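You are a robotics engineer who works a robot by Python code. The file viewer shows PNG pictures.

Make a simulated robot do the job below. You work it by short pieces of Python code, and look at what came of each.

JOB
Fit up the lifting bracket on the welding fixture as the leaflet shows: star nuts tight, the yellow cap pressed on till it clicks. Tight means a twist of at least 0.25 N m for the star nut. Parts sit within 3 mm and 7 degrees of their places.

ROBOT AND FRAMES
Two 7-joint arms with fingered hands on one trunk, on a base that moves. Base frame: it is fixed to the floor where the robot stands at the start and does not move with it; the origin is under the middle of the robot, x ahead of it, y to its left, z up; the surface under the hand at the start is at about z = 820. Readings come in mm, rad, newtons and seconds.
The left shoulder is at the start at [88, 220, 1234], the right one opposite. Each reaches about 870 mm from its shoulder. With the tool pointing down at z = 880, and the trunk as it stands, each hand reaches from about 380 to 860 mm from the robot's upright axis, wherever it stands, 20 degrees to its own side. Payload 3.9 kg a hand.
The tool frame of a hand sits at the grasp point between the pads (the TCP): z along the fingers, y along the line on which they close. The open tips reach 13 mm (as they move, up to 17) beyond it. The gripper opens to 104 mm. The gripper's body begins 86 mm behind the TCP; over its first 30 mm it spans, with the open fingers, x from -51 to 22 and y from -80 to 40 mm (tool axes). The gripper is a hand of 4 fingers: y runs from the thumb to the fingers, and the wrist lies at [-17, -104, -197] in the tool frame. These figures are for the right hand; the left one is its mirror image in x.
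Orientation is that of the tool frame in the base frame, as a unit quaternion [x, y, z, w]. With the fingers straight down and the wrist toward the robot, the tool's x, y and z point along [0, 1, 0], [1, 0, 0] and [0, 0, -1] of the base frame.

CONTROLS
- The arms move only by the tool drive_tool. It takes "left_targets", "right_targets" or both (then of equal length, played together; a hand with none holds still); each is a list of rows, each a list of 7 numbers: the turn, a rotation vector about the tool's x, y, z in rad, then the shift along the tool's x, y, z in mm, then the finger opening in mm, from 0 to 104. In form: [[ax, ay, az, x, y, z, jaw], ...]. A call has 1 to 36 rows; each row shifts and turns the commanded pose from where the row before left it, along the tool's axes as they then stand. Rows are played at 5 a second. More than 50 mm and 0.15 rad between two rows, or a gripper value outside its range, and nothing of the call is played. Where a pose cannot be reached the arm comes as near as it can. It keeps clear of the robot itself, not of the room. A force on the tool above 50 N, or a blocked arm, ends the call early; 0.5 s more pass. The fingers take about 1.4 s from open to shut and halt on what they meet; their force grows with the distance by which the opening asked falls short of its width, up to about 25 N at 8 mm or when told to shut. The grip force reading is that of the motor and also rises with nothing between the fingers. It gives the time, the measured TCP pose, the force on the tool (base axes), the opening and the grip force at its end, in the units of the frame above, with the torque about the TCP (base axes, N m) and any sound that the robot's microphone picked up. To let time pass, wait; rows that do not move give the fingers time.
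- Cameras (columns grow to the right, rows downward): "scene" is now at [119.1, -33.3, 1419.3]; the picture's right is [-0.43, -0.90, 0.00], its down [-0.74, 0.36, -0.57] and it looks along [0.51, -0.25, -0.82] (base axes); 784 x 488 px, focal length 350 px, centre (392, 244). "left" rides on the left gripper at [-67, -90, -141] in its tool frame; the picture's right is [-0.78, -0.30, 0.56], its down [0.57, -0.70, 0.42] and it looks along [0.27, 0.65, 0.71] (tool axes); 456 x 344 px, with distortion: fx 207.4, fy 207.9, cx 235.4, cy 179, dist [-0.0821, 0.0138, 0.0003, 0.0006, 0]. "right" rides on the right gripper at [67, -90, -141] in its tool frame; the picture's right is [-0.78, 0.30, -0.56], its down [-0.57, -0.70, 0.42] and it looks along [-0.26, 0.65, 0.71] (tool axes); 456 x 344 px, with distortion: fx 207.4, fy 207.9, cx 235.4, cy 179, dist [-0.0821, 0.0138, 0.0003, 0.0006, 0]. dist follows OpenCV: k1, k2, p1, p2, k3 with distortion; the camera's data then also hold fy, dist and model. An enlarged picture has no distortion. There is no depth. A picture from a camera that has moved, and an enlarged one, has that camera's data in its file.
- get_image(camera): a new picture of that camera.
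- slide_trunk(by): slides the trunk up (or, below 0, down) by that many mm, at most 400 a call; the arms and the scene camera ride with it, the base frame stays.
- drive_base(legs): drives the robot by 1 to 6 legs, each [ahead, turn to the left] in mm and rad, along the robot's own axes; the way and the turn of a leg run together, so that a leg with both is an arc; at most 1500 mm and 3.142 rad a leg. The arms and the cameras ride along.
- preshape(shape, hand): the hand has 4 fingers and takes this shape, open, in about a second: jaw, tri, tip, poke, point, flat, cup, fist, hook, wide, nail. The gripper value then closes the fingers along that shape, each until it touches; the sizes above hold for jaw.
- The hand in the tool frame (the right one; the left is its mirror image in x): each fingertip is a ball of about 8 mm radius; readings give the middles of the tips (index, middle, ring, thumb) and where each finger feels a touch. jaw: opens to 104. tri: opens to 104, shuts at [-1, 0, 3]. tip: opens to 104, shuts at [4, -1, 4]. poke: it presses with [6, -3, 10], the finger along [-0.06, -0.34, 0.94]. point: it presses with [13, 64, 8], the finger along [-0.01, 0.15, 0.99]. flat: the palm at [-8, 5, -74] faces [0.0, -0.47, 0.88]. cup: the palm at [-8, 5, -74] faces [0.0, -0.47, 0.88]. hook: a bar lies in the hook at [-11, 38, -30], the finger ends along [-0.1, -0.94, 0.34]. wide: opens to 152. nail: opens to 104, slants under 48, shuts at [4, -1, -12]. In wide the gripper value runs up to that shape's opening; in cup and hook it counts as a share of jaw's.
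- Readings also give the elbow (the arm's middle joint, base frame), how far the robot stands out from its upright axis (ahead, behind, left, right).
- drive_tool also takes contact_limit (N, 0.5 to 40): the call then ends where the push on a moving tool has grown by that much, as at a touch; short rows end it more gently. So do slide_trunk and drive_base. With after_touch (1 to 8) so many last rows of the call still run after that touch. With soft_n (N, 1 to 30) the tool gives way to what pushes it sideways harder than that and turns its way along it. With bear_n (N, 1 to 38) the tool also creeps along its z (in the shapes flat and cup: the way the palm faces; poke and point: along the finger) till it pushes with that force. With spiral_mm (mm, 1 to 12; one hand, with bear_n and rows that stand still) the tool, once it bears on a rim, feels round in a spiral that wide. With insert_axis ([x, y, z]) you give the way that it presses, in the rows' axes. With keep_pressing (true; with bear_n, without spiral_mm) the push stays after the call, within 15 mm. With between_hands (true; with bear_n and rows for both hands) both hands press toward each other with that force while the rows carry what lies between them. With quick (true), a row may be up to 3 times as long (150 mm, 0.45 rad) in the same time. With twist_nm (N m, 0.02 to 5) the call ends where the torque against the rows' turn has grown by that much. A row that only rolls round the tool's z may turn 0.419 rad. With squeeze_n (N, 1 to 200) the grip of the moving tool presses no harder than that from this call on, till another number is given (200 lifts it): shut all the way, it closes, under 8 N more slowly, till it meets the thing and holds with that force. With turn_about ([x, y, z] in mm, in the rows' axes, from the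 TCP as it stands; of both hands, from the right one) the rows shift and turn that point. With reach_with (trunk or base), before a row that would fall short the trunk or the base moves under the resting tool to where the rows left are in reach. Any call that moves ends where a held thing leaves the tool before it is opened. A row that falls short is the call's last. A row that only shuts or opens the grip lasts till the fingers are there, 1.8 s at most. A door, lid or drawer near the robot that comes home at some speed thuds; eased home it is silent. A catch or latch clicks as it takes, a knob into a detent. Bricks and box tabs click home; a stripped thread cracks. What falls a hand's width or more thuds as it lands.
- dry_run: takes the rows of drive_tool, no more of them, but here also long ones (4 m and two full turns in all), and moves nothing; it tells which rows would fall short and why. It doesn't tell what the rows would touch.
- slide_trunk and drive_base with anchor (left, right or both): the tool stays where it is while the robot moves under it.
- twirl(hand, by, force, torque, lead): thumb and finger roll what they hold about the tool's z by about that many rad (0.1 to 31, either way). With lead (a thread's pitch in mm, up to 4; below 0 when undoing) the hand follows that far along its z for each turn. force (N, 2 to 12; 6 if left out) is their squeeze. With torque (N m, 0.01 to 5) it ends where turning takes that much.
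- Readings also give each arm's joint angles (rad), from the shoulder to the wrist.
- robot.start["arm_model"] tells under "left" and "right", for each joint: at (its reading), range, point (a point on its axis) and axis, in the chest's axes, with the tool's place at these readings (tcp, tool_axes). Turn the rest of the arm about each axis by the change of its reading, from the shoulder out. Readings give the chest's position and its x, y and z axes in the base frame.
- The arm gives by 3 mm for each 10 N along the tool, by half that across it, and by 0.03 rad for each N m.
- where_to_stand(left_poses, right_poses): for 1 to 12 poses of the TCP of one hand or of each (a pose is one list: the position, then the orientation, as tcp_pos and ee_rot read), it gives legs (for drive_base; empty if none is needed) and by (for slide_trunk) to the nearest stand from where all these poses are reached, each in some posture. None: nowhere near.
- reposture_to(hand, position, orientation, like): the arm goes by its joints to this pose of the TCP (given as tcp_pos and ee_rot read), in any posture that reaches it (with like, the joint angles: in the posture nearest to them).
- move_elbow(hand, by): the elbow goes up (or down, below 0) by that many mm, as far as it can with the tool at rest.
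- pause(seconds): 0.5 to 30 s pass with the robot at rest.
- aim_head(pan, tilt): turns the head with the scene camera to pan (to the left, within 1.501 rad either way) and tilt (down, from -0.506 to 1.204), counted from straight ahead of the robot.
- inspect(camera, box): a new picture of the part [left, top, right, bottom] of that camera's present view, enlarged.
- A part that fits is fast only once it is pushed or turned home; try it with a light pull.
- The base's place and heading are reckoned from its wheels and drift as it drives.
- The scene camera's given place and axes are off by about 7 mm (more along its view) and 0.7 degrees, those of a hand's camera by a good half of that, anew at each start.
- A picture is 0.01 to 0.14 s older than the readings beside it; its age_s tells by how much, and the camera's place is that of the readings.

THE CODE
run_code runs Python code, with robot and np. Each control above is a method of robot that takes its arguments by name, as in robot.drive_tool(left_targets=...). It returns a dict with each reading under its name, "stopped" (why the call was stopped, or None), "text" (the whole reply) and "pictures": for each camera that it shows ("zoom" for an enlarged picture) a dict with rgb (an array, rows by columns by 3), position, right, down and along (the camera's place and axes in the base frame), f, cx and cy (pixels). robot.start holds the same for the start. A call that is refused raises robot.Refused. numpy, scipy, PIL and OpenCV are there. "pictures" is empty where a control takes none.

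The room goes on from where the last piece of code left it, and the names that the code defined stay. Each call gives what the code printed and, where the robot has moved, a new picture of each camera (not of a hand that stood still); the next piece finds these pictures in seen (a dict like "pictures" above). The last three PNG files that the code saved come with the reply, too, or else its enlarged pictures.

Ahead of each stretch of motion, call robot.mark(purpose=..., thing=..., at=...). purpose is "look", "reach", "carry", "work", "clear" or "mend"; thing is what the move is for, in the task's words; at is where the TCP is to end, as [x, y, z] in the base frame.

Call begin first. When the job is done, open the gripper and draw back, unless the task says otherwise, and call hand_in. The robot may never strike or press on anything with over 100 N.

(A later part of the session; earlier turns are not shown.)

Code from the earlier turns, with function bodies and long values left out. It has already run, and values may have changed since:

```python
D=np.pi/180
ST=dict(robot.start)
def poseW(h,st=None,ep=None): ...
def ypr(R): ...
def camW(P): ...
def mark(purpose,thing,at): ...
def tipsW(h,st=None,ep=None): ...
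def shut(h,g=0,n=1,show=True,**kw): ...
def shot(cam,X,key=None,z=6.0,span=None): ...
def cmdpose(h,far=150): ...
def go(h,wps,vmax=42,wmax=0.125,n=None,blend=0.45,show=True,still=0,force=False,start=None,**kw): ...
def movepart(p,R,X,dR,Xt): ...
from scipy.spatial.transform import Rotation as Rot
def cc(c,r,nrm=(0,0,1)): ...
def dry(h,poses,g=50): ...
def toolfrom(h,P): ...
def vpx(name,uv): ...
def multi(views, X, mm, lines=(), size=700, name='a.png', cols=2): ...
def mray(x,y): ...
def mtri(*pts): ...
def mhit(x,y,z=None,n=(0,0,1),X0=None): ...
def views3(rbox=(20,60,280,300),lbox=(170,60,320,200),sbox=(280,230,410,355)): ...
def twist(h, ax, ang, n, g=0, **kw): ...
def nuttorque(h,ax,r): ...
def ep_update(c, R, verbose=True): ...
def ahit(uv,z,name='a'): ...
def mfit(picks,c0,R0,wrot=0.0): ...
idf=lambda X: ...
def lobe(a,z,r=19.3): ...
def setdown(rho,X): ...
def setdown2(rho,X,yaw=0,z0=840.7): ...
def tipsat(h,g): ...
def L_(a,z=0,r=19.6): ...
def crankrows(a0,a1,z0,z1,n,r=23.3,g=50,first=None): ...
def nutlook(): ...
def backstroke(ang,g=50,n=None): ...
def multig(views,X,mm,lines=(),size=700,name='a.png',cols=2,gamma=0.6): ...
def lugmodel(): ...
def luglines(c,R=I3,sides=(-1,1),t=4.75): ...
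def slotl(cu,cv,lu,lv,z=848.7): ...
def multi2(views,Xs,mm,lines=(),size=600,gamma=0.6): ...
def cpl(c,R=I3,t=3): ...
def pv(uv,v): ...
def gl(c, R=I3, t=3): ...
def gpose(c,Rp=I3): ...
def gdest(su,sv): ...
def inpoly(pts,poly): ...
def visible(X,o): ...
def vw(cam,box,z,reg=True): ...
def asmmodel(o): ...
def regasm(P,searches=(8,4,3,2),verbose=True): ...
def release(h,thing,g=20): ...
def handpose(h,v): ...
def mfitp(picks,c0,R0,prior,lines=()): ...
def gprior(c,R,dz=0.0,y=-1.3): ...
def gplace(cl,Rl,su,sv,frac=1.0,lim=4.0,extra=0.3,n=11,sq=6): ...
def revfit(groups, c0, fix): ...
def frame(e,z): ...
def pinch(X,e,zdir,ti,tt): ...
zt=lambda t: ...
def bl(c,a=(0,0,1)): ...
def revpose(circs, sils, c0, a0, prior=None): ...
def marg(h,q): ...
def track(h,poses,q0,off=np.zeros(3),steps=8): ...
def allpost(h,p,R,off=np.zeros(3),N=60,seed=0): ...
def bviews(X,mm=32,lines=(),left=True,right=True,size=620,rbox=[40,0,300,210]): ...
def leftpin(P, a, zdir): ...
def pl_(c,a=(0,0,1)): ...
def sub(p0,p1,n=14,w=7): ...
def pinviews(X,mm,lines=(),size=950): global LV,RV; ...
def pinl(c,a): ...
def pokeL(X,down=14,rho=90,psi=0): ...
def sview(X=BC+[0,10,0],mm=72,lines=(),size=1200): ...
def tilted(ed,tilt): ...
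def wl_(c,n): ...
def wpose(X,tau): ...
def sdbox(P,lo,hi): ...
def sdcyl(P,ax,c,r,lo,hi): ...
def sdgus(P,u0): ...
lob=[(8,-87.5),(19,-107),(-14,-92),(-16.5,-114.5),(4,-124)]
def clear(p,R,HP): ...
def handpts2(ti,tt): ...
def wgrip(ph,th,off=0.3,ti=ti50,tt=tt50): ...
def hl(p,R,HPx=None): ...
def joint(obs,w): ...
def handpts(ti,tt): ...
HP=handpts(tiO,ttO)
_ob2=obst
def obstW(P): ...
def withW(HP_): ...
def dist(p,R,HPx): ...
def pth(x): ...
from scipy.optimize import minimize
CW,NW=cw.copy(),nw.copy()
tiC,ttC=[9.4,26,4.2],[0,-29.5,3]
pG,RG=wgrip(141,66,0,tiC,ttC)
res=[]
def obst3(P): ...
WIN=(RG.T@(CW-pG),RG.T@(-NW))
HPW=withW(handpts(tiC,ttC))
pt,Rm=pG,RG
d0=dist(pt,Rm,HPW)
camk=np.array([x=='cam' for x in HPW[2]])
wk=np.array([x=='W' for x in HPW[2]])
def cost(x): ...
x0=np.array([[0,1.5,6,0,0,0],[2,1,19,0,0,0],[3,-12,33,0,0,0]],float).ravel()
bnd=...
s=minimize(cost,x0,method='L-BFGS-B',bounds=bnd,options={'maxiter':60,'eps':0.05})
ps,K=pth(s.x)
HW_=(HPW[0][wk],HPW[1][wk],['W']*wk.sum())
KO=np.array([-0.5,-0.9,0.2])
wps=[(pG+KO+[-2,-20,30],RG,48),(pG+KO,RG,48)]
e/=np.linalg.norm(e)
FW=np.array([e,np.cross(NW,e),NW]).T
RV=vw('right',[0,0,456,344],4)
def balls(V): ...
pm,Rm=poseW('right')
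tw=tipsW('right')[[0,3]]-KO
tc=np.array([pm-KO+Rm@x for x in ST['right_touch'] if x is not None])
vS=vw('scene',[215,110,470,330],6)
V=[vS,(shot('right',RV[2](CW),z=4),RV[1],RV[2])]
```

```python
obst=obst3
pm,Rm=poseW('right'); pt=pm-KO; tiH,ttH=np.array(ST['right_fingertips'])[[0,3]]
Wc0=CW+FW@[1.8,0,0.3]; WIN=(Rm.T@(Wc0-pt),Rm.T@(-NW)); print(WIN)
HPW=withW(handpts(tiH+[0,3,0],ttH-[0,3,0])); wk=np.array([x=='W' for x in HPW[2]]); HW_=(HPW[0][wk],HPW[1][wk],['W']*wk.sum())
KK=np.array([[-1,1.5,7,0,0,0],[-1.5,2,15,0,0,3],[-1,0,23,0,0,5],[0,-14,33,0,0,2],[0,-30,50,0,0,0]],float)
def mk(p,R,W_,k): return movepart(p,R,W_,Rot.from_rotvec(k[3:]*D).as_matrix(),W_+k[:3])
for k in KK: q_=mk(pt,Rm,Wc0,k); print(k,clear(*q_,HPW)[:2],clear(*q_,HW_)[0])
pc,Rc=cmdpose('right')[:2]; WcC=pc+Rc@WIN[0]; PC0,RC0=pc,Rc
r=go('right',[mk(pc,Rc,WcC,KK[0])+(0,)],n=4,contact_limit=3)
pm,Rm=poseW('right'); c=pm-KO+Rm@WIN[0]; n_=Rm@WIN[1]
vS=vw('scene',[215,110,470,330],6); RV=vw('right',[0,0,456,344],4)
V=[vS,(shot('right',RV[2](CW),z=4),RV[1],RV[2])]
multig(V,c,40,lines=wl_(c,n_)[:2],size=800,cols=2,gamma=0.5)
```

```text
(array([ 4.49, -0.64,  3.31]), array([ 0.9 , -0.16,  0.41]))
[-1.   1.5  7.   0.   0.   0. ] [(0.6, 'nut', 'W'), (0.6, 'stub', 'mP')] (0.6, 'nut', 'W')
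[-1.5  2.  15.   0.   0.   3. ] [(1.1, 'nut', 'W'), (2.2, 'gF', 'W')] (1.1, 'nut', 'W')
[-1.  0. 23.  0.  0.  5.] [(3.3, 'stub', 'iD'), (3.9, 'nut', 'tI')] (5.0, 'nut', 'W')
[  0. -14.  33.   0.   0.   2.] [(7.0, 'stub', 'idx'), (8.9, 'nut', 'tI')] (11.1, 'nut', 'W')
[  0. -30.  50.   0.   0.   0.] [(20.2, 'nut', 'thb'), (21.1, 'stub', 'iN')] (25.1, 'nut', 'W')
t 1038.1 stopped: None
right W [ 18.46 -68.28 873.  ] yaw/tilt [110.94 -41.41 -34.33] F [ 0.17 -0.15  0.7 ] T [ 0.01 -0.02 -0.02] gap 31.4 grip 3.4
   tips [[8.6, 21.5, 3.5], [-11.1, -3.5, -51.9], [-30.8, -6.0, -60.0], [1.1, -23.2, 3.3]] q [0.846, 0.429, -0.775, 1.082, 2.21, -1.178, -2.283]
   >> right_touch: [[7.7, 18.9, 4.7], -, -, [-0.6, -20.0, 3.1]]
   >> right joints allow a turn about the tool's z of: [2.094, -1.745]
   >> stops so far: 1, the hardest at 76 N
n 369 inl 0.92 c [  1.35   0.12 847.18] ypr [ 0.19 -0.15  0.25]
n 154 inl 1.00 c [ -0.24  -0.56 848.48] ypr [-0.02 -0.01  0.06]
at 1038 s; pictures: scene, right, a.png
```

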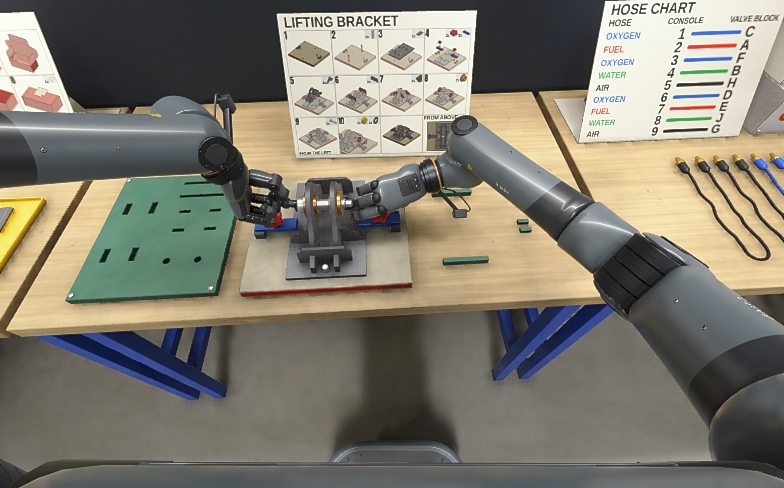

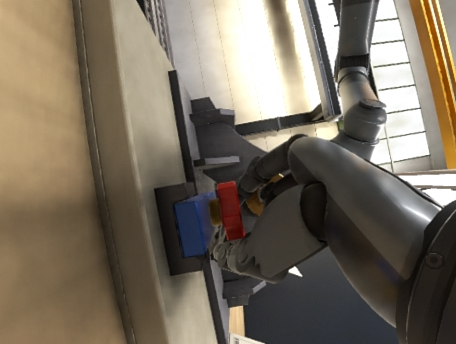

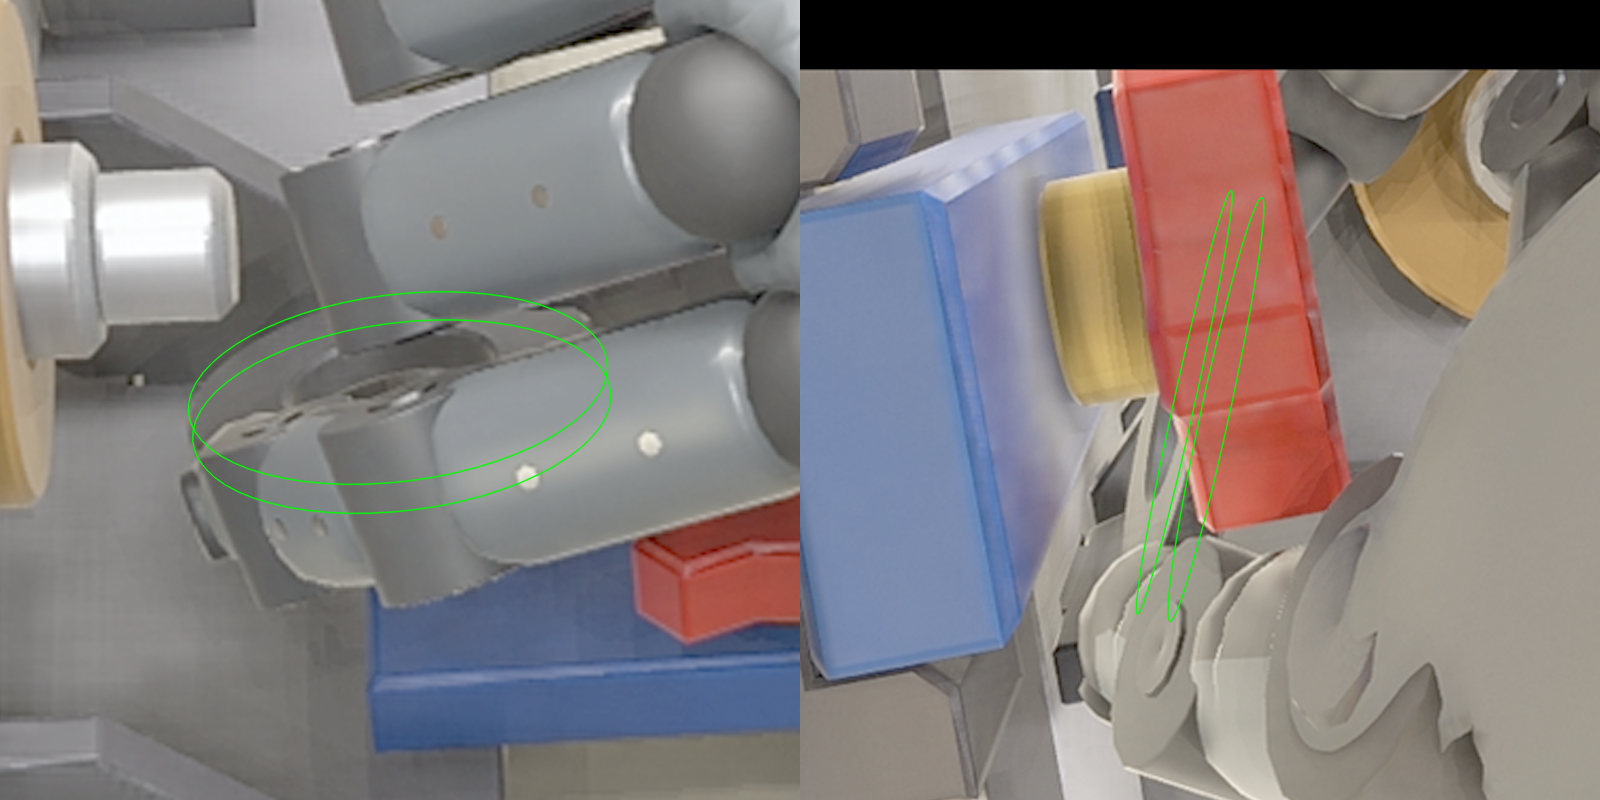

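```python
V=[vS,(shot('right',RV[2](c),z=6),RV[1],RV[2])]
multig(V,c,26,lines=[],size=950,cols=2,gamma=0.6)
```

```text
at 1038 s; pictures: a.png
```

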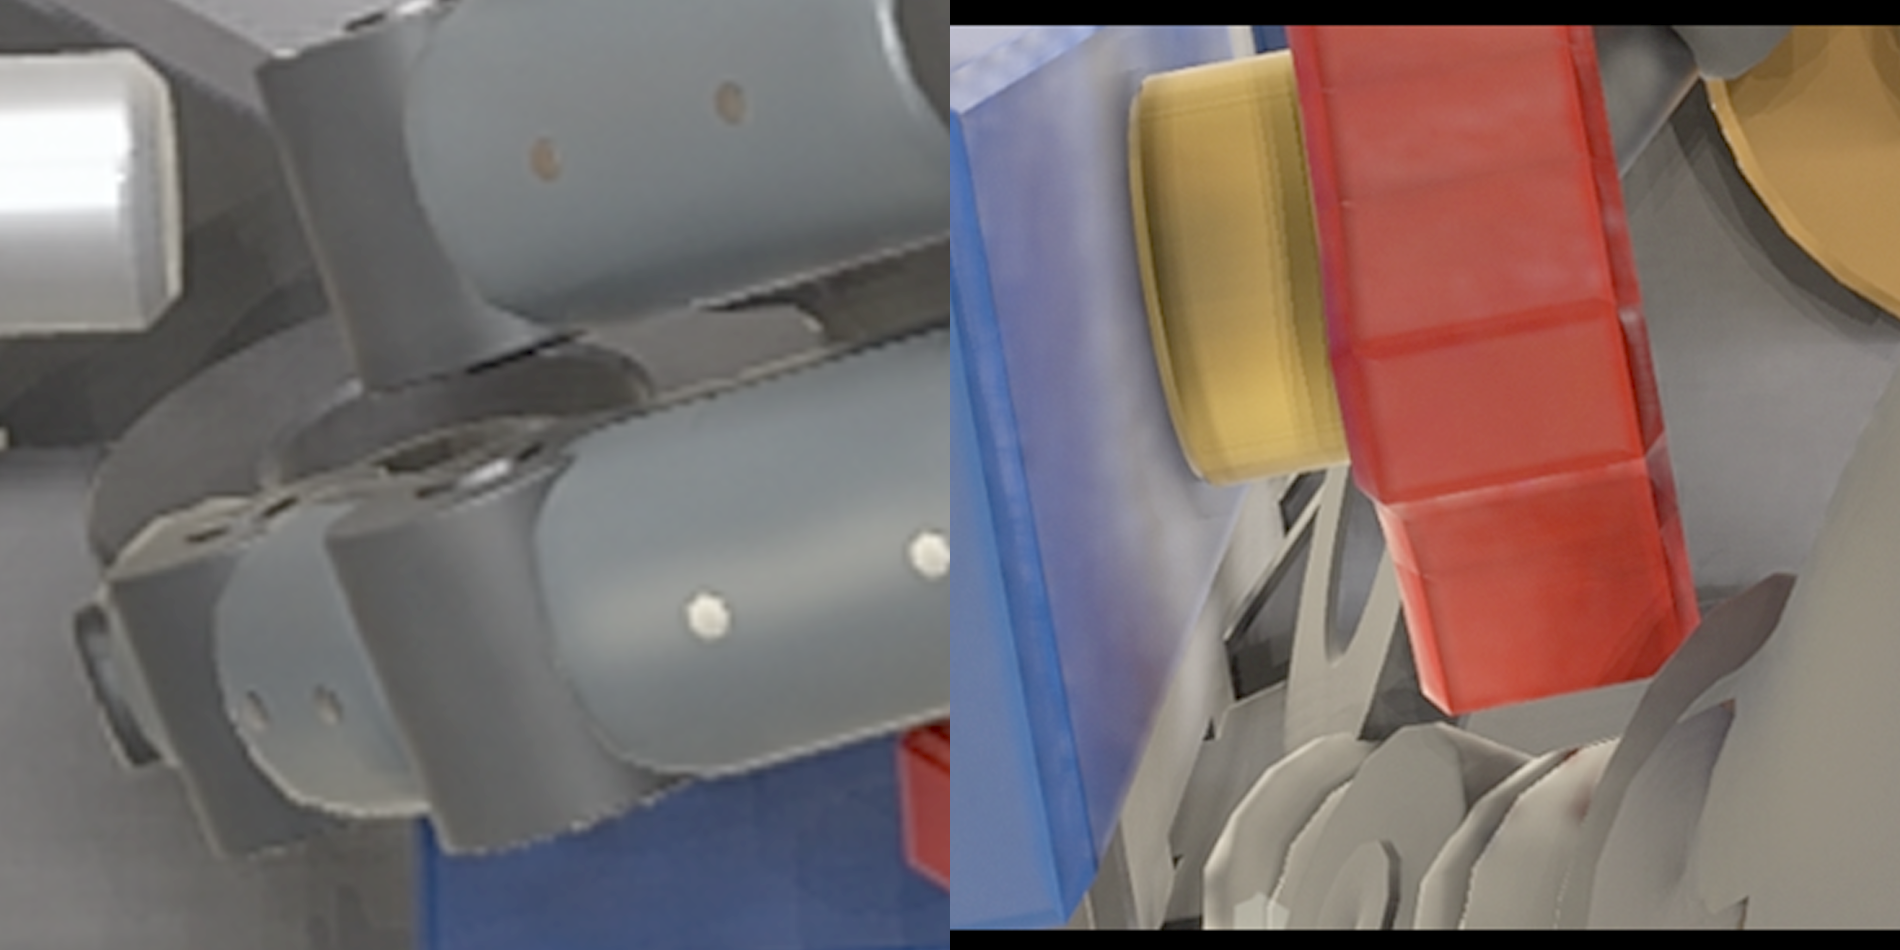

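```python
import inspect as _i
print(KK, PC0, RC0, WcC, WIN)
print(cmdpose('right'), poseW('right'))
print(tiC, ttC, KO)
```

```text
[[ -1.    1.5   7.    0.    0.    0. ]
 [ -1.5   2.   15.    0.    0.    3. ]
 [ -1.    0.   23.    0.    0.    5. ]
 [  0.  -14.   33.    0.    0.    2. ]
 [  0.  -30.   50.    0.    0.    0. ]] [ 19.84 -71.29 865.98] [[-0.7  -0.64  0.31]
 [-0.26  0.64  0.72]
 [-0.66  0.42 -0.62]] [ 18.15 -70.5  860.68] (array([ 4.49, -0.64,  3.31]), array([ 0.9 , -0.16,  0.41]))
(array([ 18.78, -69.85, 873.01]), array([[-0.7 , -0.64,  0.31],
       [-0.27,  0.64,  0.72],
       [-0.66,  0.42, -0.62]])) (array([ 18.46, -68.28, 873.  ]), array([[-0.7 , -0.64,  0.31],
       [-0.27,  0.64,  0.72],
       [-0.66,  0.42, -0.62]]))
[9.4, 26, 4.2] [0, -29.5, 3] [-0.5 -0.9  0.2]
at 1038 s; pictures: scene
```

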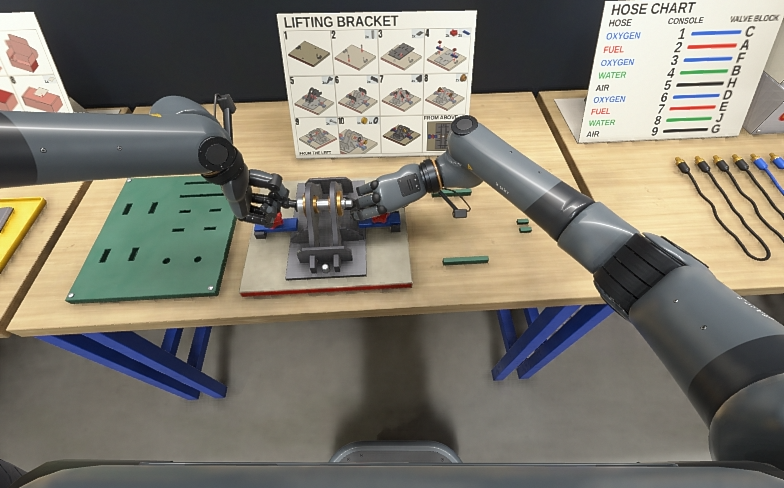

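```python
p,R=poseW('right')
c=p+R@WIN[0]; n=R@WIN[1]
print(c,n)
r=pinviews(c,110,wl_(c,n))
print(type(r))
```

```text
[ 16.74 -67.51 867.71] [-0.4  -0.05 -0.92]
n 370 inl 0.92 c [  1.39   0.16 847.08] ypr [ 0.21 -0.16  0.23]
n 238 inl 0.92 c [  1.28  -1.24 846.71] ypr [ 0.32 -0.6  -0.03]
n 154 inl 1.00 c [ -0.25  -0.5  848.49] ypr [-0.02 -0.01  0.07]
<class 'list'>
at 1038 s; pictures: a.png
```

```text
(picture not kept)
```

```python
print(HPW if not hasattr(HPW,'shape') else HPW.shape)
for k in KK:
    p_,R_=mk(PC0,RC0,WcC,k)
    print(k,p_,clear(p_,R_,HPW))
print(dry('right',[mk(PC0,RC0,WcC,k) for k in KK[1:]],g=0))
print(ST['right'] if 'right' in ST else ST.keys())
```

```text
0.  ,  0.  ,  0.  ,  0.  ,  0.  ,  0.  ,  0.  ,  0.  ,  0.  ,  0.  ,  0.  ,  0.  ,  0.  ,  0.  ,  0.  ,  0.  ,  0.  ,  0.  ,
        0.  ,  0.  ,  0.  ,  0.  ,  0.  ,  0.  ,  0.  ,  0.  ,  0.  ,  0.  ,  0.  ,  0.  ,  0.  ,  0.  ,  0.  ,  0.  ,  0.  ,  0.  ,  0.  ,  0.  ,  0.  ,
        0.  ,  0.  ,  0.  ,  0.  ,  0.  ,  0.  ,  0.  ,  0.  ,  0.  ,  0.  ,  0.  ,  0.  ,  0.  ,  0.  ,  0.  ,  0.  ,  0.  ,  0.  ,  0.  ,  0.  ,  0.  ,
        0.  ,  0.  ,  0.  ,  0.  ,  0.  ,  0.  ,  0.  ,  0.  ,  0.  ,  0.  ,  0.  ,  0.  ,  0.  ,  0.  ,  0.  ,  0.  ,  0.  ,  0.  ,  0.  ,  0.  ,  0.  ,
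        0.  ,  0.  ,  0.  ,  0.  ,  0.  ,  0.  ,  0.  ,  0.  ,  0.  ,  0.  ,  0.  ,  0.  ,  0.  ,  0.  ,  0.  ,  0.  ,  0.  ,  0.  ,  0.  ,  0.  ,  0.  ,
        0.  ,  0.  ,  0.  ,  0.  ,  0.  ,  0.  ,  0.  ,  0.  ,  0.  ,  0.  ,  0.  ,  0.  ,  0.  ,  0.  ,  0.  ,  0.  ,  0.  ,  0.  ,  0.  ,  0.  ,  0.  ,
        0.  ,  0.  ,  0.  ,  0.  ,  0.  ,  0.  ,  0.  ,  0.  ,  0.  ,  0.  ,  0.  ,  0.  ,  0.  ,  0.  ,  0.  ,  0.  ,  0.  ,  0.  ,  0.  ,  0.  ,  0.  ,
        0.  ,  0.  ,  0.  ,  0.  ,  0.  ,  0.  ,  0.  ,  0.  ,  0.  ,  0.  ,  0.  ,  0.  ,  0.  ,  0.  ,  0.  ,  0.  ,  0.  ,  0.  ,  0.  ,  0.  ,  0.  ,
        0.  ,  0.  ,  0.  ,  0.  ,  0.  ,  0.  ,  0.  ,  0.  ,  0.  ,  0.  ,  0.  ,  0.  ,  0.  ,  0.  ,  0.  ,  0.  ,  0.  ,  0.  ,  0.  ,  0.  ,  0.  ,
        0.  ,  0.  ,  0.  ,  0.  ,  0.  ,  0.  ,  0.  ,  0.  ,  0.  ,  0.  ,  0.  ,  0.  ,  0.  ,  0.  ,  0.  ,  0.  ,  0.  ,  0.  ,  0.  ,  0.  ,  0.  ,
        0.  ,  0.  ,  0.  ,  0.  ,  0.  ,  0.  ,  0.  ,  0.  ,  0.  ,  0.  ,  0.  ,  0.  ,  0.  ,  0.  ,  0.  ,  0.  ,  0.  ,  0.  ,  0.  ,  0.  ,  0.  ,
        0.  ,  0.  ,  0.  ,  0.  ,  0.  ,  0.  ,  0.  ,  0.  ,  0.  ,  0.  ,  0.  ,  0.  ,  0.  ,  0.  ,  0.  ,  0.  ,  0.  ,  0.  ,  0.  ,  0.  ,  0.  ,
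        0.  ,  0.  ,  0.  ,  0.  ,  0.  ,  0.  ,  0.  ,  0.  ,  0.  ,  0.  ,  0.  ,  0.  ,  0.  ,  0.  ,  0.  ,  1.  ,  1.  ,  2.  ,  2.  ,  2.  ,  2.  ,
        2.  ,  2.  ,  2.  ,  2.  ,  2.  ,  2.  ,  2.  ,  2.  ,  2.  ,  2.  ,  2.  ,  2.  ,  2.  ,  2.  ,  2.  ,  2.  ,  2.  ,  2.  ,  2.  ,  2.  ,  2.  ,
        2.  ,  2.  ,  2.  ,  2.  ,  2.  ,  2.  ,  2.  ,  2.  ,  2.  ,  2.  ,  2.  ,  2.  ,  2.  ,  2.  ,  2.  ,  2.  ,  2.  ,  2.  ,  2.  ,  2.  ,  2.  ,
        2.  ,  2.  ]), ['idx', 'idx', 'idx', 'idx', 'idx', 'idx', 'idx', 'idx', 'idx', 'idx', 'idx', 'idx', 'idx', 'idx', 'idx', 'idx', 'idx', 'idx', 'idx', 'idx', 'idx', 'thb', 'thb', 'thb', 'thb', 'thb', 'thb', 'thb', 'thb', 'thb', 'thb', 'thb', 'thb', 'thb', 'thb', 'thb', 'thb', 'thb', 'thb', 'thb', 'thb', 'thb', 'mid', 'mid', 'mid', 'mid', 'mid', 'mid', 'mid', 'mid', 'mid', 'mid', 'mid', 'mid', 'mid', 'mid', 'mid', 'mid', 'mid', 'mid', 'mid', 'mid', 'mid', 'rng', 'rng', 'rng', 'rng', 'rng', 'rng', 'rng', 'rng', 'rng', 'rng', 'rng', 'rng', 'rng', 'rng', 'rng', 'rng', 'rng', 'rng', 'rng', 'rng', 'rng', 'palm', 'palm', 'palm', 'palm', 'palm', 'palm', 'palm', 'palm', 'palm', 'palm', 'palm', 'palm', 'palm', 'palm', 'cam', 'cam', 'cam', 'cam', 'cam', 'cam', 'cam', 'iD', 'iD', 'iD', 'iD', 'iD', 'iD', 'iD', 'iD', 'iD', 'iD', 'iD', 'iD', 'iD', 'iD', 'iD', 'iD', 'iD', 'iD', 'iD', 'iD', 'iD', 'iD', 'iD', 'iD', 'iD', 'iD', 'iD', 'iD', 'iD', 'iD', 'iD', 'iD', 'iD', 'iD', 'iD', 'iD', 'iP', 'iP', 'iP', 'iP', 'iP', 'iP', 'iP', 'iP', 'iP', 'iP', 'iP', 'iP', 'iP', 'iP', 'iP', 'iP', 'iP', 'iP', 'iP', 'iP', 'iP', 'iP', 'iP', 'iP', 'iP', 'iP', 'iP', 'iP', 'iP', 'iP', 'iP', 'iP', 'iP', 'iP', 'iP', 'iP', 'tI', 'tI', 'tI', 'tI', 'tI', 'tI', 'tI', 'tI', 'tI', 'tI', 'tI', 'tI', 'tI', 'tI', 'tI', 'tI', 'tI', 'tI', 'tI', 'tI', 'tI', 'tI', 'tI',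 'tI', 'tI', 'tI', 'tI', 'tI', 'tI', 'tI', 'tI', 'tI', 'tI', 'tI', 'tI', 'tI', 'tM', 'tM', 'tM', 'tM', 'tM', 'tM', 'tM', 'tM', 'tM', 'tM', 'tM', 'tM', 'tM', 'tM', 'tM', 'tM', 'tM', 'tM', 'tM', 'tM', 'tM', 'tM', 'tM', 'tM', 'tM', 'tM', 'tM', 'tM', 'tM', 'tM', 'tM', 'tM', 'tM', 'tM', 'tM', 'tM', 'mD', 'mD', 'mD', 'mD', 'mD', 'mD', 'mD', 'mD', 'mD', 'mD', 'mD', 'mD', 'mD', 'mD', 'mD', 'mD', 'mD', 'mD', 'mD', 'mD', 'mD', 'mD', 'mD', 'mD', 'mD', 'mD', 'mD', 'mD', 'mD', 'mD', 'mD', 'mD', 'mD', 'mD', 'mD', 'mD', 'mP', 'mP', 'mP', 'mP', 'mP', 'mP', 'mP', 'mP', 'mP', 'mP', 'mP', 'mP', 'mP', 'mP', 'mP', 'mP', 'mP', 'mP', 'mP', 'mP', 'mP', 'mP', 'mP', 'mP', 'mP', 'mP', 'mP', 'mP', 'mP', 'mP', 'mP', 'mP', 'mP', 'mP', 'mP', 'mP', 'rD', 'rD', 'rD', 'rD', 'rD', 'rD', 'rD', 'rD', 'rD', 'rD', 'rD', 'rD', 'rD', 'rD', 'rD', 'rD', 'rD', 'rD', 'rD', 'rD', 'rD', 'rD', 'rD', 'rD', 'rD', 'rD', 'rD', 'rD', 'rD', 'rD', 'rD', 'rD', 'rD', 'rD', 'rD', 'rD', 'rP', 'rP', 'rP', 'rP', 'rP', 'rP', 'rP', 'rP', 'rP', 'rP', 'rP', 'rP', 'rP', 'rP', 'rP', 'rP', 'rP', 'rP', 'rP', 'rP', 'rP', 'rP', 'rP', 'rP', 'rP', 'rP', 'rP', 'rP', 'rP', 'rP', 'rP', 'rP', 'rP', 'rP', 'rP', 'rP', 'iN', 'tN', 'W', 'W', 'W', 'W', 'W', 'W', 'W', 'W', 'W', 'W', 'W', 'W', 'W', 'W', 'W', 'W', 'W', 'W', 'W', 'W', 'W', 'W', 'W', 'W', 'W', 'W', 'W', 'W', 'W', 'W', 'W', 'W', 'W', 'W', 'W', 'W', 'W', 'W', 'W', 'W', 'W', 'W', 'W', 'W', 'W', 'W', 'W', 'W'])
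[-1.   1.5  7.   0.   0.   0. ] [ 18.84 -69.79 872.98] [(-0.0, 'nut', 'W'), (0.7, 'gF', 'W'), (1.9, 'stub', 'mP'), (4.8, 'plate', 'tN'), (6.3, 'clamp', 'W'), (10.5, 'fix', 'thb'), (14.2, 'sh', 'mP'), (14.4, 'flange', 'idx'), (16.6, 'gN', 'iD'), (18.1, 'lug', 'iN'), (18.1, 'lug2', 'iN'), (30.9, 'tab', 'thb'), (46.8, 'cpF', 'thb'), (52.6, 'cpN', 'iP')]
[-1.5  2.  15.   0.   0.   3. ] [ 18.38 -69.2  880.98] [(0.2, 'nut', 'W'), (2.3, 'gF', 'W'), (4.5, 'stub', 'mP'), (11.0, 'sh', 'iD'), (11.5, 'flange', 'idx'), (11.7, 'plate', 'tN'), (13.8, 'clamp', 'W'), (18.5, 'fix', 'thb'), (18.6, 'lug', 'iN'), (18.6, 'lug2', 'iN'), (18.9, 'gN', 'iD'), (38.9, 'tab', 'thb'), (45.9, 'cpF', 'thb'), (54.5, 'cpN', 'iP')]
[-1.  0. 23.  0.  0.  5.] [ 18.9  -71.14 888.98] [(3.1, 'stub', 'iD'), (4.0, 'nut', 'tI'), (6.0, 'gF', 'W'), (10.6, 'sh', 'idx'), (12.8, 'flange', 'iN'), (19.7, 'plate', 'tN'), (20.0, 'clamp', 'W'), (21.3, 'lug', 'iN'), (21.3, 'lug2', 'iN'), (24.7, 'gN', 'iD'), (26.5, 'fix', 'thb'), (45.6, 'cpF', 'thb'), (46.9, 'tab', 'thb'), (58.7, 'cpN', 'iP')]
[  0. -14.  33.   0.   0.   2.] [ 19.87 -85.23 898.98] [(8.2, 'stub', 'idx'), (9.5, 'nut', 'tI'), (19.9, 'sh', 'iN'), (20.3, 'gF', 'W'), (25.8, 'flange', 'iN'), (26.8, 'clamp', 'thb'), (34.3, 'lug', 'iN'), (34.6, 'plate', 'tN'), (35.0, 'lug2', 'iN'), (36.5, 'fix', 'thb'), (37.9, 'gN', 'iD'), (51.8, 'cpF', 'W'), (56.9, 'tab', 'thb'), (66.4, 'cpN', 'iD')]
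[  0. -30.  50.   0.   0.   0.] [  19.84 -101.29  915.98] [(20.8, 'nut', 'thb'), (22.3, 'stub', 'iN'), (34.6, 'sh', 'iN'), (39.7, 'clamp', 'thb'), (41.1, 'flange', 'iN'), (42.7, 'gF', 'W'), (49.6, 'lug', 'iN'), (53.5, 'fix', 'thb'), (55.1, 'lug2', 'iN'), (55.3, 'plate', 'W'), (56.2, 'gN', 'idx'), (59.6, 'cpF', 'W'), (73.9, 'tab', 'thb'), (76.7, 'cpN', 'iD')]
every row is in reach
dict_keys(['stopped', 'text', 'time', 'left_tcp_pos', 'left_ee_rot', 'left_force', 'left_ft_torque', 'left_finger_gap', 'left_grip_force', 'left_shape', 'left_fingertips', 'left_joint angles', 'left_elbow', 'right_tcp_pos', 'right_ee_rot', 'right_force', 'right_ft_torque', 'right_finger_gap', 'right_grip_force', 'right_shape', 'right_fingertips', 'right_joint angles', 'right_elbow', 'trunk travel left (down, up)', 'robot x, y, heading', 'stands out', 'chest position', 'chest axes', 'head pan, tilt', 'pictures', 'arm_model', "left joints allow a turn about the tool's z of", 'left_mean force', 'left_touch', 'right_mean force', 'stopped in row 9 (left hand)', "right joints allow a turn about the tool's z of", 'right_touch', 'stopped in row 5 (right hand)', 'stopped in row 6 (left hand)', 'stopped in row 9 (right hand)', 'stopped in row 7 (left hand)', 'stopped in row 6 (right hand)', 'stopped in row 8 (left hand)', 'stopped in row 10 (left hand)', 'stopped in row 8 (right hand)', 'fingers rolled', 'strokes', 'stopped in row 23 (right hand)', 'stopped in row 3 (right hand)', 'stopped in row 11 (left hand)', 'stops so far', 'stopped in row 1 (left hand)'])
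at 1038 s; pictures: scene
```

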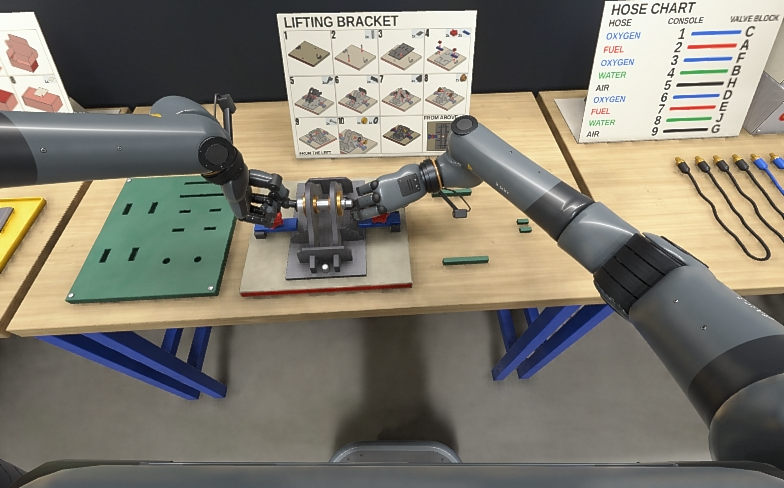

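```python
KK2=np.array([[-1.5,2.4,15,0,0,3],[-1,0.5,23,0,0,5],[0,-14,33,0,0,2],[0,-26,46,0,0,0]],float)
wps=[mk(PC0,RC0,WcC,k)+(0,) for k in KK2]
mark('mend','washer',wps[-1][0])
r=go('right',wps,vmax=6,contact_limit=4)
print(ST['right_finger_gap'],ST.get('right_touch'),ST['right_fingertips'])
p,R=poseW('right'); c=p+R@WIN[0]; n=R@WIN[1]
V=pinviews(c,90,wl_(c,n))
```

```text
t 1040.9 stopped: None
right W [ 19.72 -96.4  912.3 ] yaw/tilt [110.87 -41.44 -34.51] F [-0.91 -0.14 -0.3 ] T [-0.03  0.02  0.04] gap 31.4 grip 3.8
   tips [[8.6, 21.5, 3.5], [-11.1, -3.5, -51.9], [-30.8, -6.0, -60.0], [1.1, -23.2, 3.3]] q [0.846, 0.541, -0.756, 1.204, 2.25, -1.189, -2.211]
   >> right_touch: [[8.6, 19.2, 4.0], -, -, [-0.4, -21.0, 2.8]]
   >> right joints allow a turn about the tool's z of: [2.094, -1.745]
   >> stops so far: 1, the hardest at 76 N
31.4 [[8.6, 19.2, 4.0], None, None, [-0.4, -21.0, 2.8]] [[8.6, 21.5, 3.5], [-11.1, -3.5, -51.9], [-30.8, -6.0, -60.0], [1.1, -23.2, 3.3]]
n 390 inl 0.93 c [  1.46   0.15 846.99] ypr [ 0.23 -0.15  0.24]
n 240 inl 0.90 c [  1.24  -1.34 846.73] ypr [ 0.32 -0.61 -0.02]
n 186 inl 1.00 c [  0.06  -0.6  849.15] ypr [-0.04 -0.01  0.07]
at 1041 s; pictures: scene, right, a.png
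```

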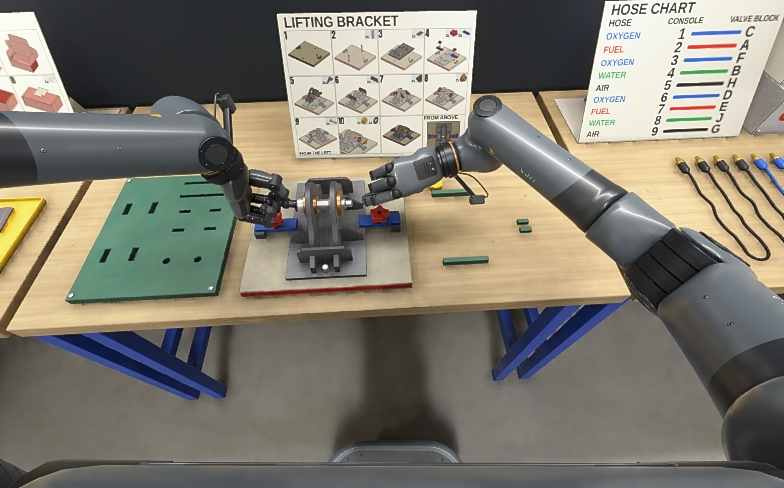

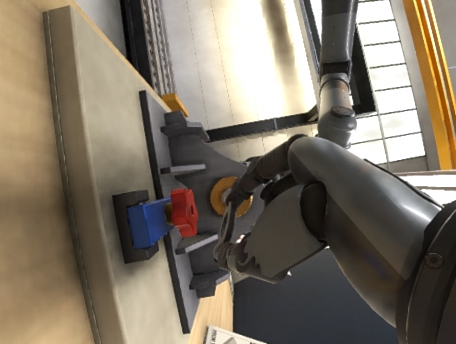

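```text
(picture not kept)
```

```python
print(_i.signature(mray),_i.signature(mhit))
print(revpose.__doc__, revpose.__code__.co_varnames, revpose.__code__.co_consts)
multig(V,c,36,(),size=900,gamma=0.55)
print(mray(450,450))
```

```text
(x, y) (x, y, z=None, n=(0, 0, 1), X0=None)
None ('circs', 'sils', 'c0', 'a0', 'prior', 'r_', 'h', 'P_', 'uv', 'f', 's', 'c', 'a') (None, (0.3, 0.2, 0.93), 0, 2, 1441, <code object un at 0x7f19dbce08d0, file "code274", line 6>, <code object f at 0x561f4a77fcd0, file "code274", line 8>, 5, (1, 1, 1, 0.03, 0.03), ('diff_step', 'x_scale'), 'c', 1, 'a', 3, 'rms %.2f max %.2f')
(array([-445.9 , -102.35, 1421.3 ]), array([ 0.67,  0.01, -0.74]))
at 1041 s; pictures: a.png
```

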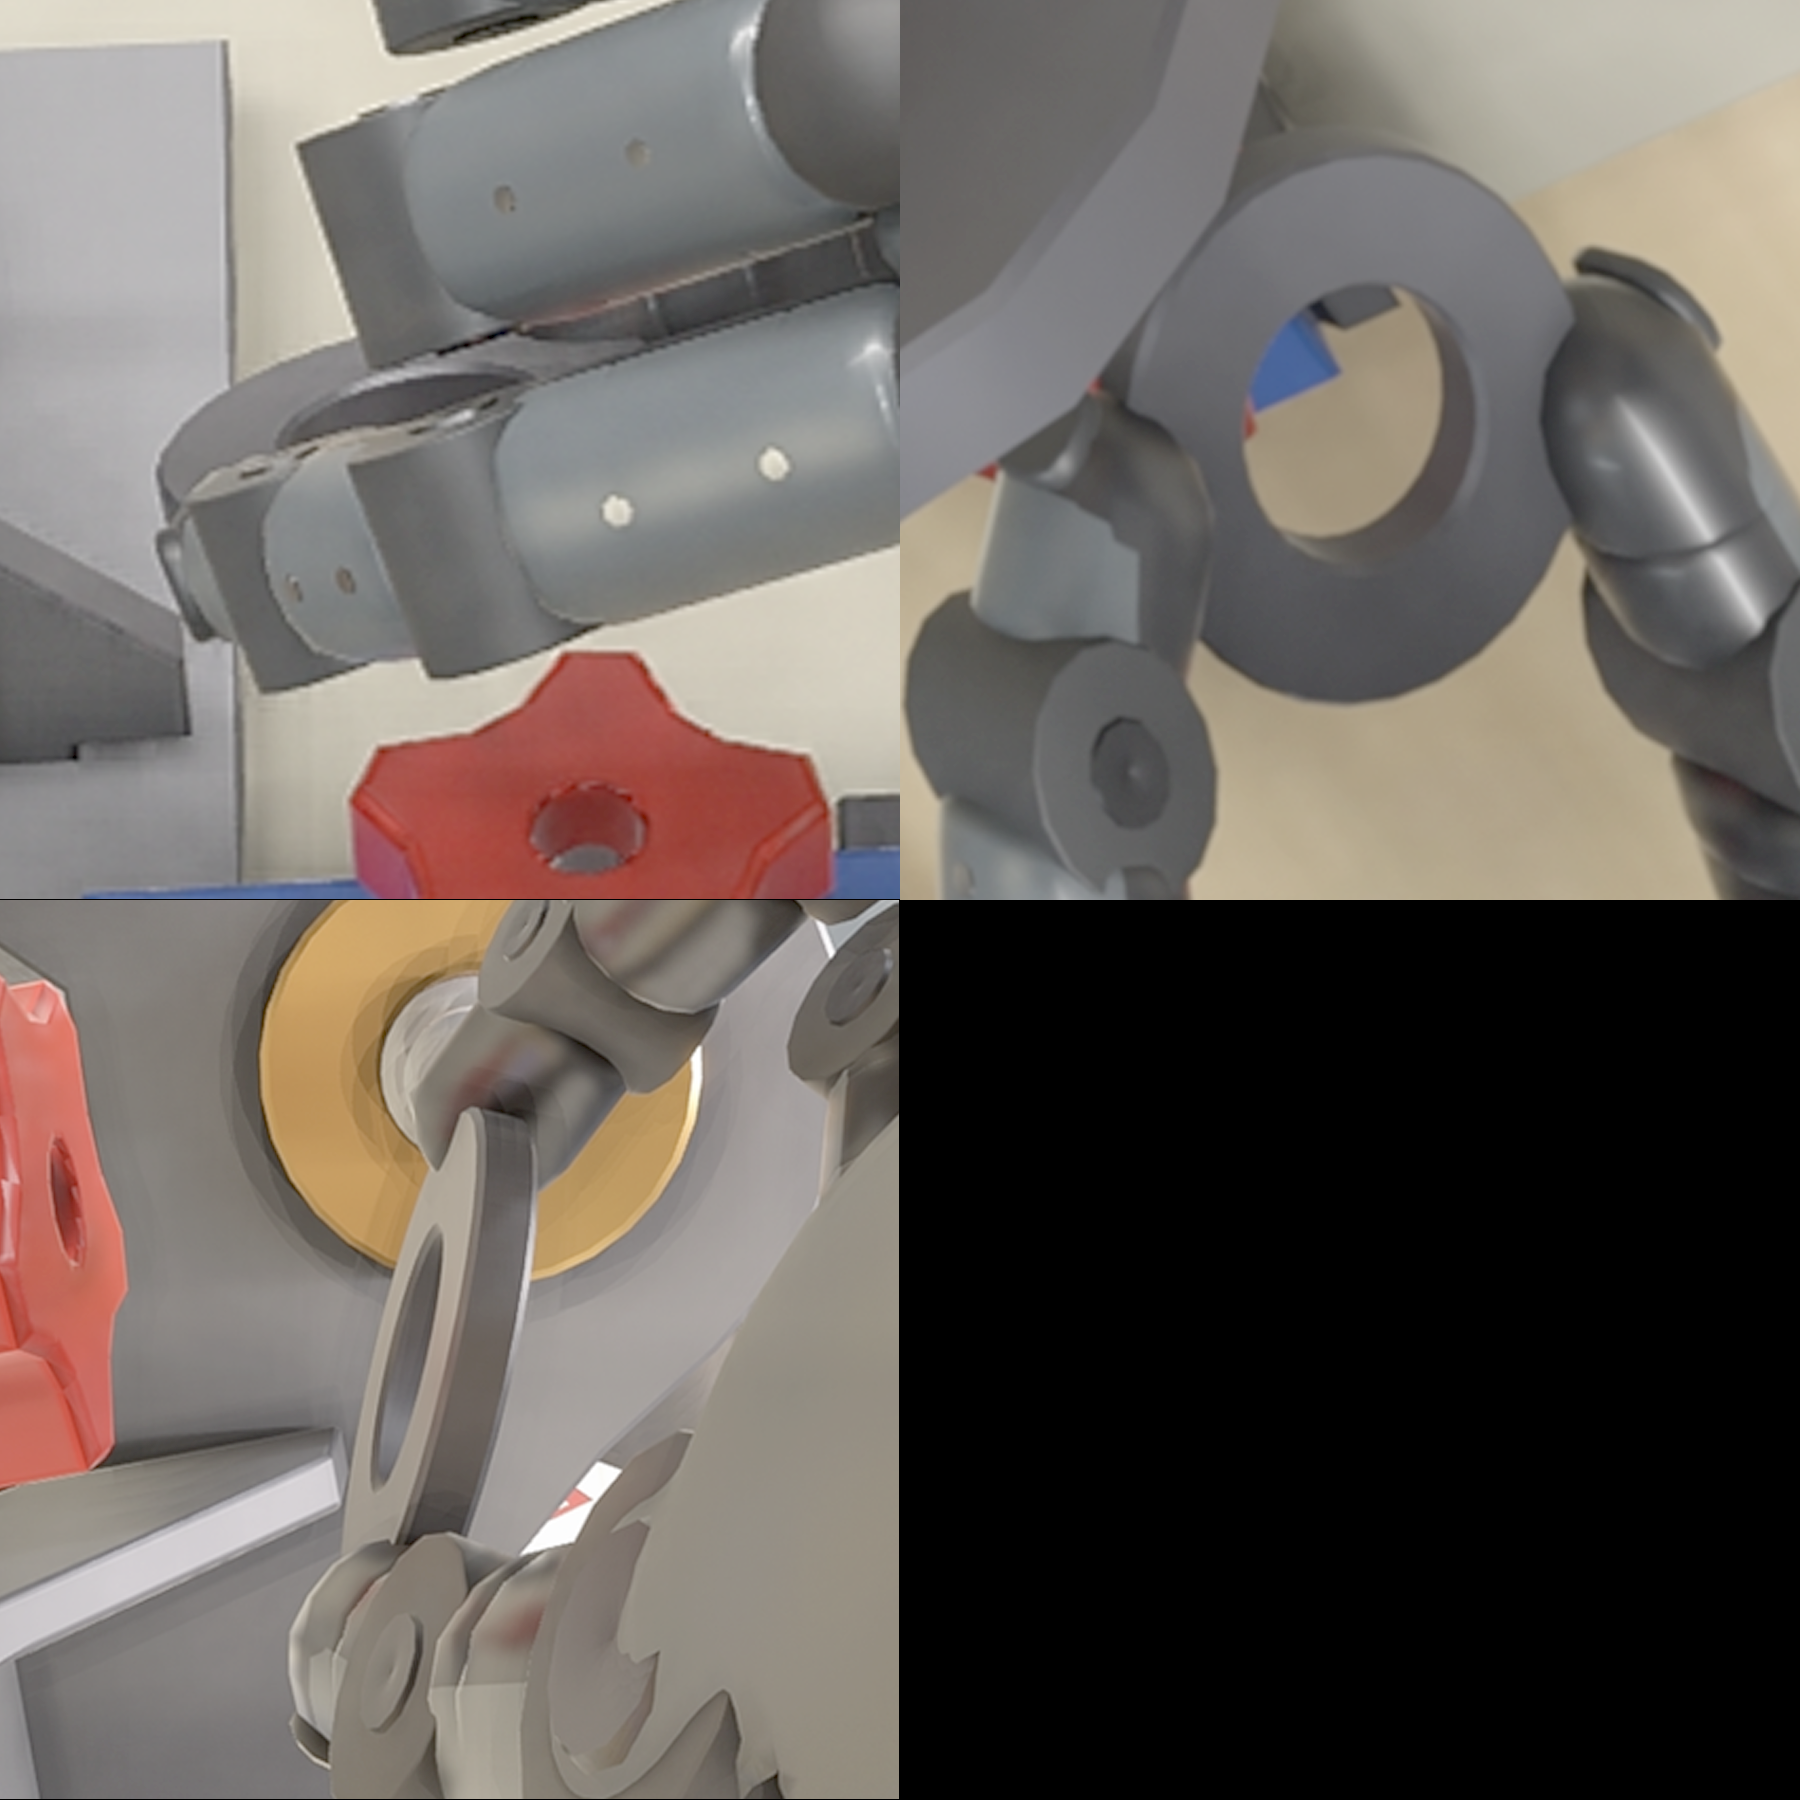

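```python
from scipy.optimize import least_squares
def circfit(items,c0,n0,verbose=True,offs=False):
    rays=[(r_,h_,[mray(*q) for q in pts],[(int(q[0]//CELL),int(q[1]//CELL)) for q in pts]) for r_,h_,pts in items]
    n0=np.array(n0,float)/np.linalg.norm(n0)
    a=np.cross(n0,[0.3,0.2,0.93] if abs(n0[2])<0.8 else [1,0,0]); a/=np.linalg.norm(a); b=np.cross(n0,a)
    th=np.linspace(0,2*np.pi,1441)
    def un(x):
        n=n0+x[3]*a+x[4]*b; n/=np.linalg.norm(n); return x[:3],n
    def f(x):
        c,n=un(x); e1=np.cross(n,b); e1/=np.linalg.norm(e1); e2=np.cross(n,e1); out=[]
        for r_,h_,rs,_ in rays:
            P=c+h_*n+r_*(np.cos(th)[:,None]*e1+np.sin(th)[:,None]*e2)
            for o,d in rs:
                q=P-o; dd=np.linalg.norm(q-(q@d)[:,None]*d,axis=1); out.append(dd.min())
        return np.array(out)
    s=least_squares(f,np.r_[c0,0,0],diff_step=None,x_scale=(1,1,1,.03,.03),jac=lambda x:np.array([(f(x+e)-f(x-e))/(2*np.linalg.norm(e)) for e in np.diag([.05,.05,.05,.002,.002])]).T)
    c,n=un(s.x); res=f(s.x)
    if verbose: print('c',c,'n',n,'rms %.2f max %.2f'%(np.sqrt((res**2).mean()),res.max()))
    return c,n
CELL=900
L_=[(20.6,2,[(1240,200),(1290,168),(1370,155),(1440,168),(1500,215),(1555,285),(1135,370),(1165,290)]),
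    (20.9,1.7,[(1565,540),(1520,630),(1450,678),(1370,702),(1290,697),(1230,665)]),
    (10.7,1.5,[(1340,285),(1290,315),(1250,380),(1243,440),(1265,510),(1475,400),(1465,480),(1420,545),(1350,568)]),
    (10.7,-1.5,[(1441,380),(1432,450),(1395,510),(1340,535)]),
    (21,-1.6,[(1290,130),(1370,128)])]
R_=[(20.7,-2,[(440,1170),(405,1260),(370,1380),(345,1520)]),(21,-1.5,[(485,1150),(478,1250),(450,1400),(410,1535)]),
    (21,1.7,[(535,1160),(530,1270),(500,1430),(470,1530)]),(11,-2,[(440,1235),(410,1300),(380,1420),(373,1480),(410,1440),(435,1330)])]
S_=[(20.7,2,[(160,460),(210,400),(290,358),(350,342)]),(10.9,1.7,[(285,435),(340,392),(420,374),(510,372)])]
n0=np.array([0.4,0.2,0.9])
for nm,it in (('all',L_+R_+S_),('LR',L_+R_),('R',R_),('L',L_)):
    cw,nw=circfit(it,c,n0)
    print(nm,'in tool',R.T@(cw-p),R.T@(-nw))
cw,nw=circfit(L_+R_+S_,c,n0)
multig(V,c,36,wl_(cw,nw),size=900,gamma=0.55)
```

```text
c [ 19.36 -93.27 905.76] n [0.42 0.14 0.9 ] rms 0.37 max 0.85
all in tool [ 3.74 -0.56  6.2 ] [ 0.93 -0.2   0.32]
c [ 19.25 -93.74 905.54] n [0.43 0.15 0.89] rms 0.32 max 0.73
LR in tool [ 4.09 -0.89  5.96] [ 0.93 -0.19  0.31]
c [  17.51 -112.06  906.2 ] n [0.42 0.12 0.9 ] rms 0.20 max 0.36
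R in tool [  9.76 -11.13  -8.24] [ 0.92 -0.18  0.34]
c [ 18.97 -95.37 904.27] n [0.44 0.17 0.88] rms 0.25 max 0.55
L in tool [ 5.56 -2.27  5.48] [ 0.94 -0.2   0.29]
c [ 19.36 -93.27 905.76] n [0.42 0.14 0.9 ] rms 0.37 max 0.85
at 1041 s; pictures: a.png
```

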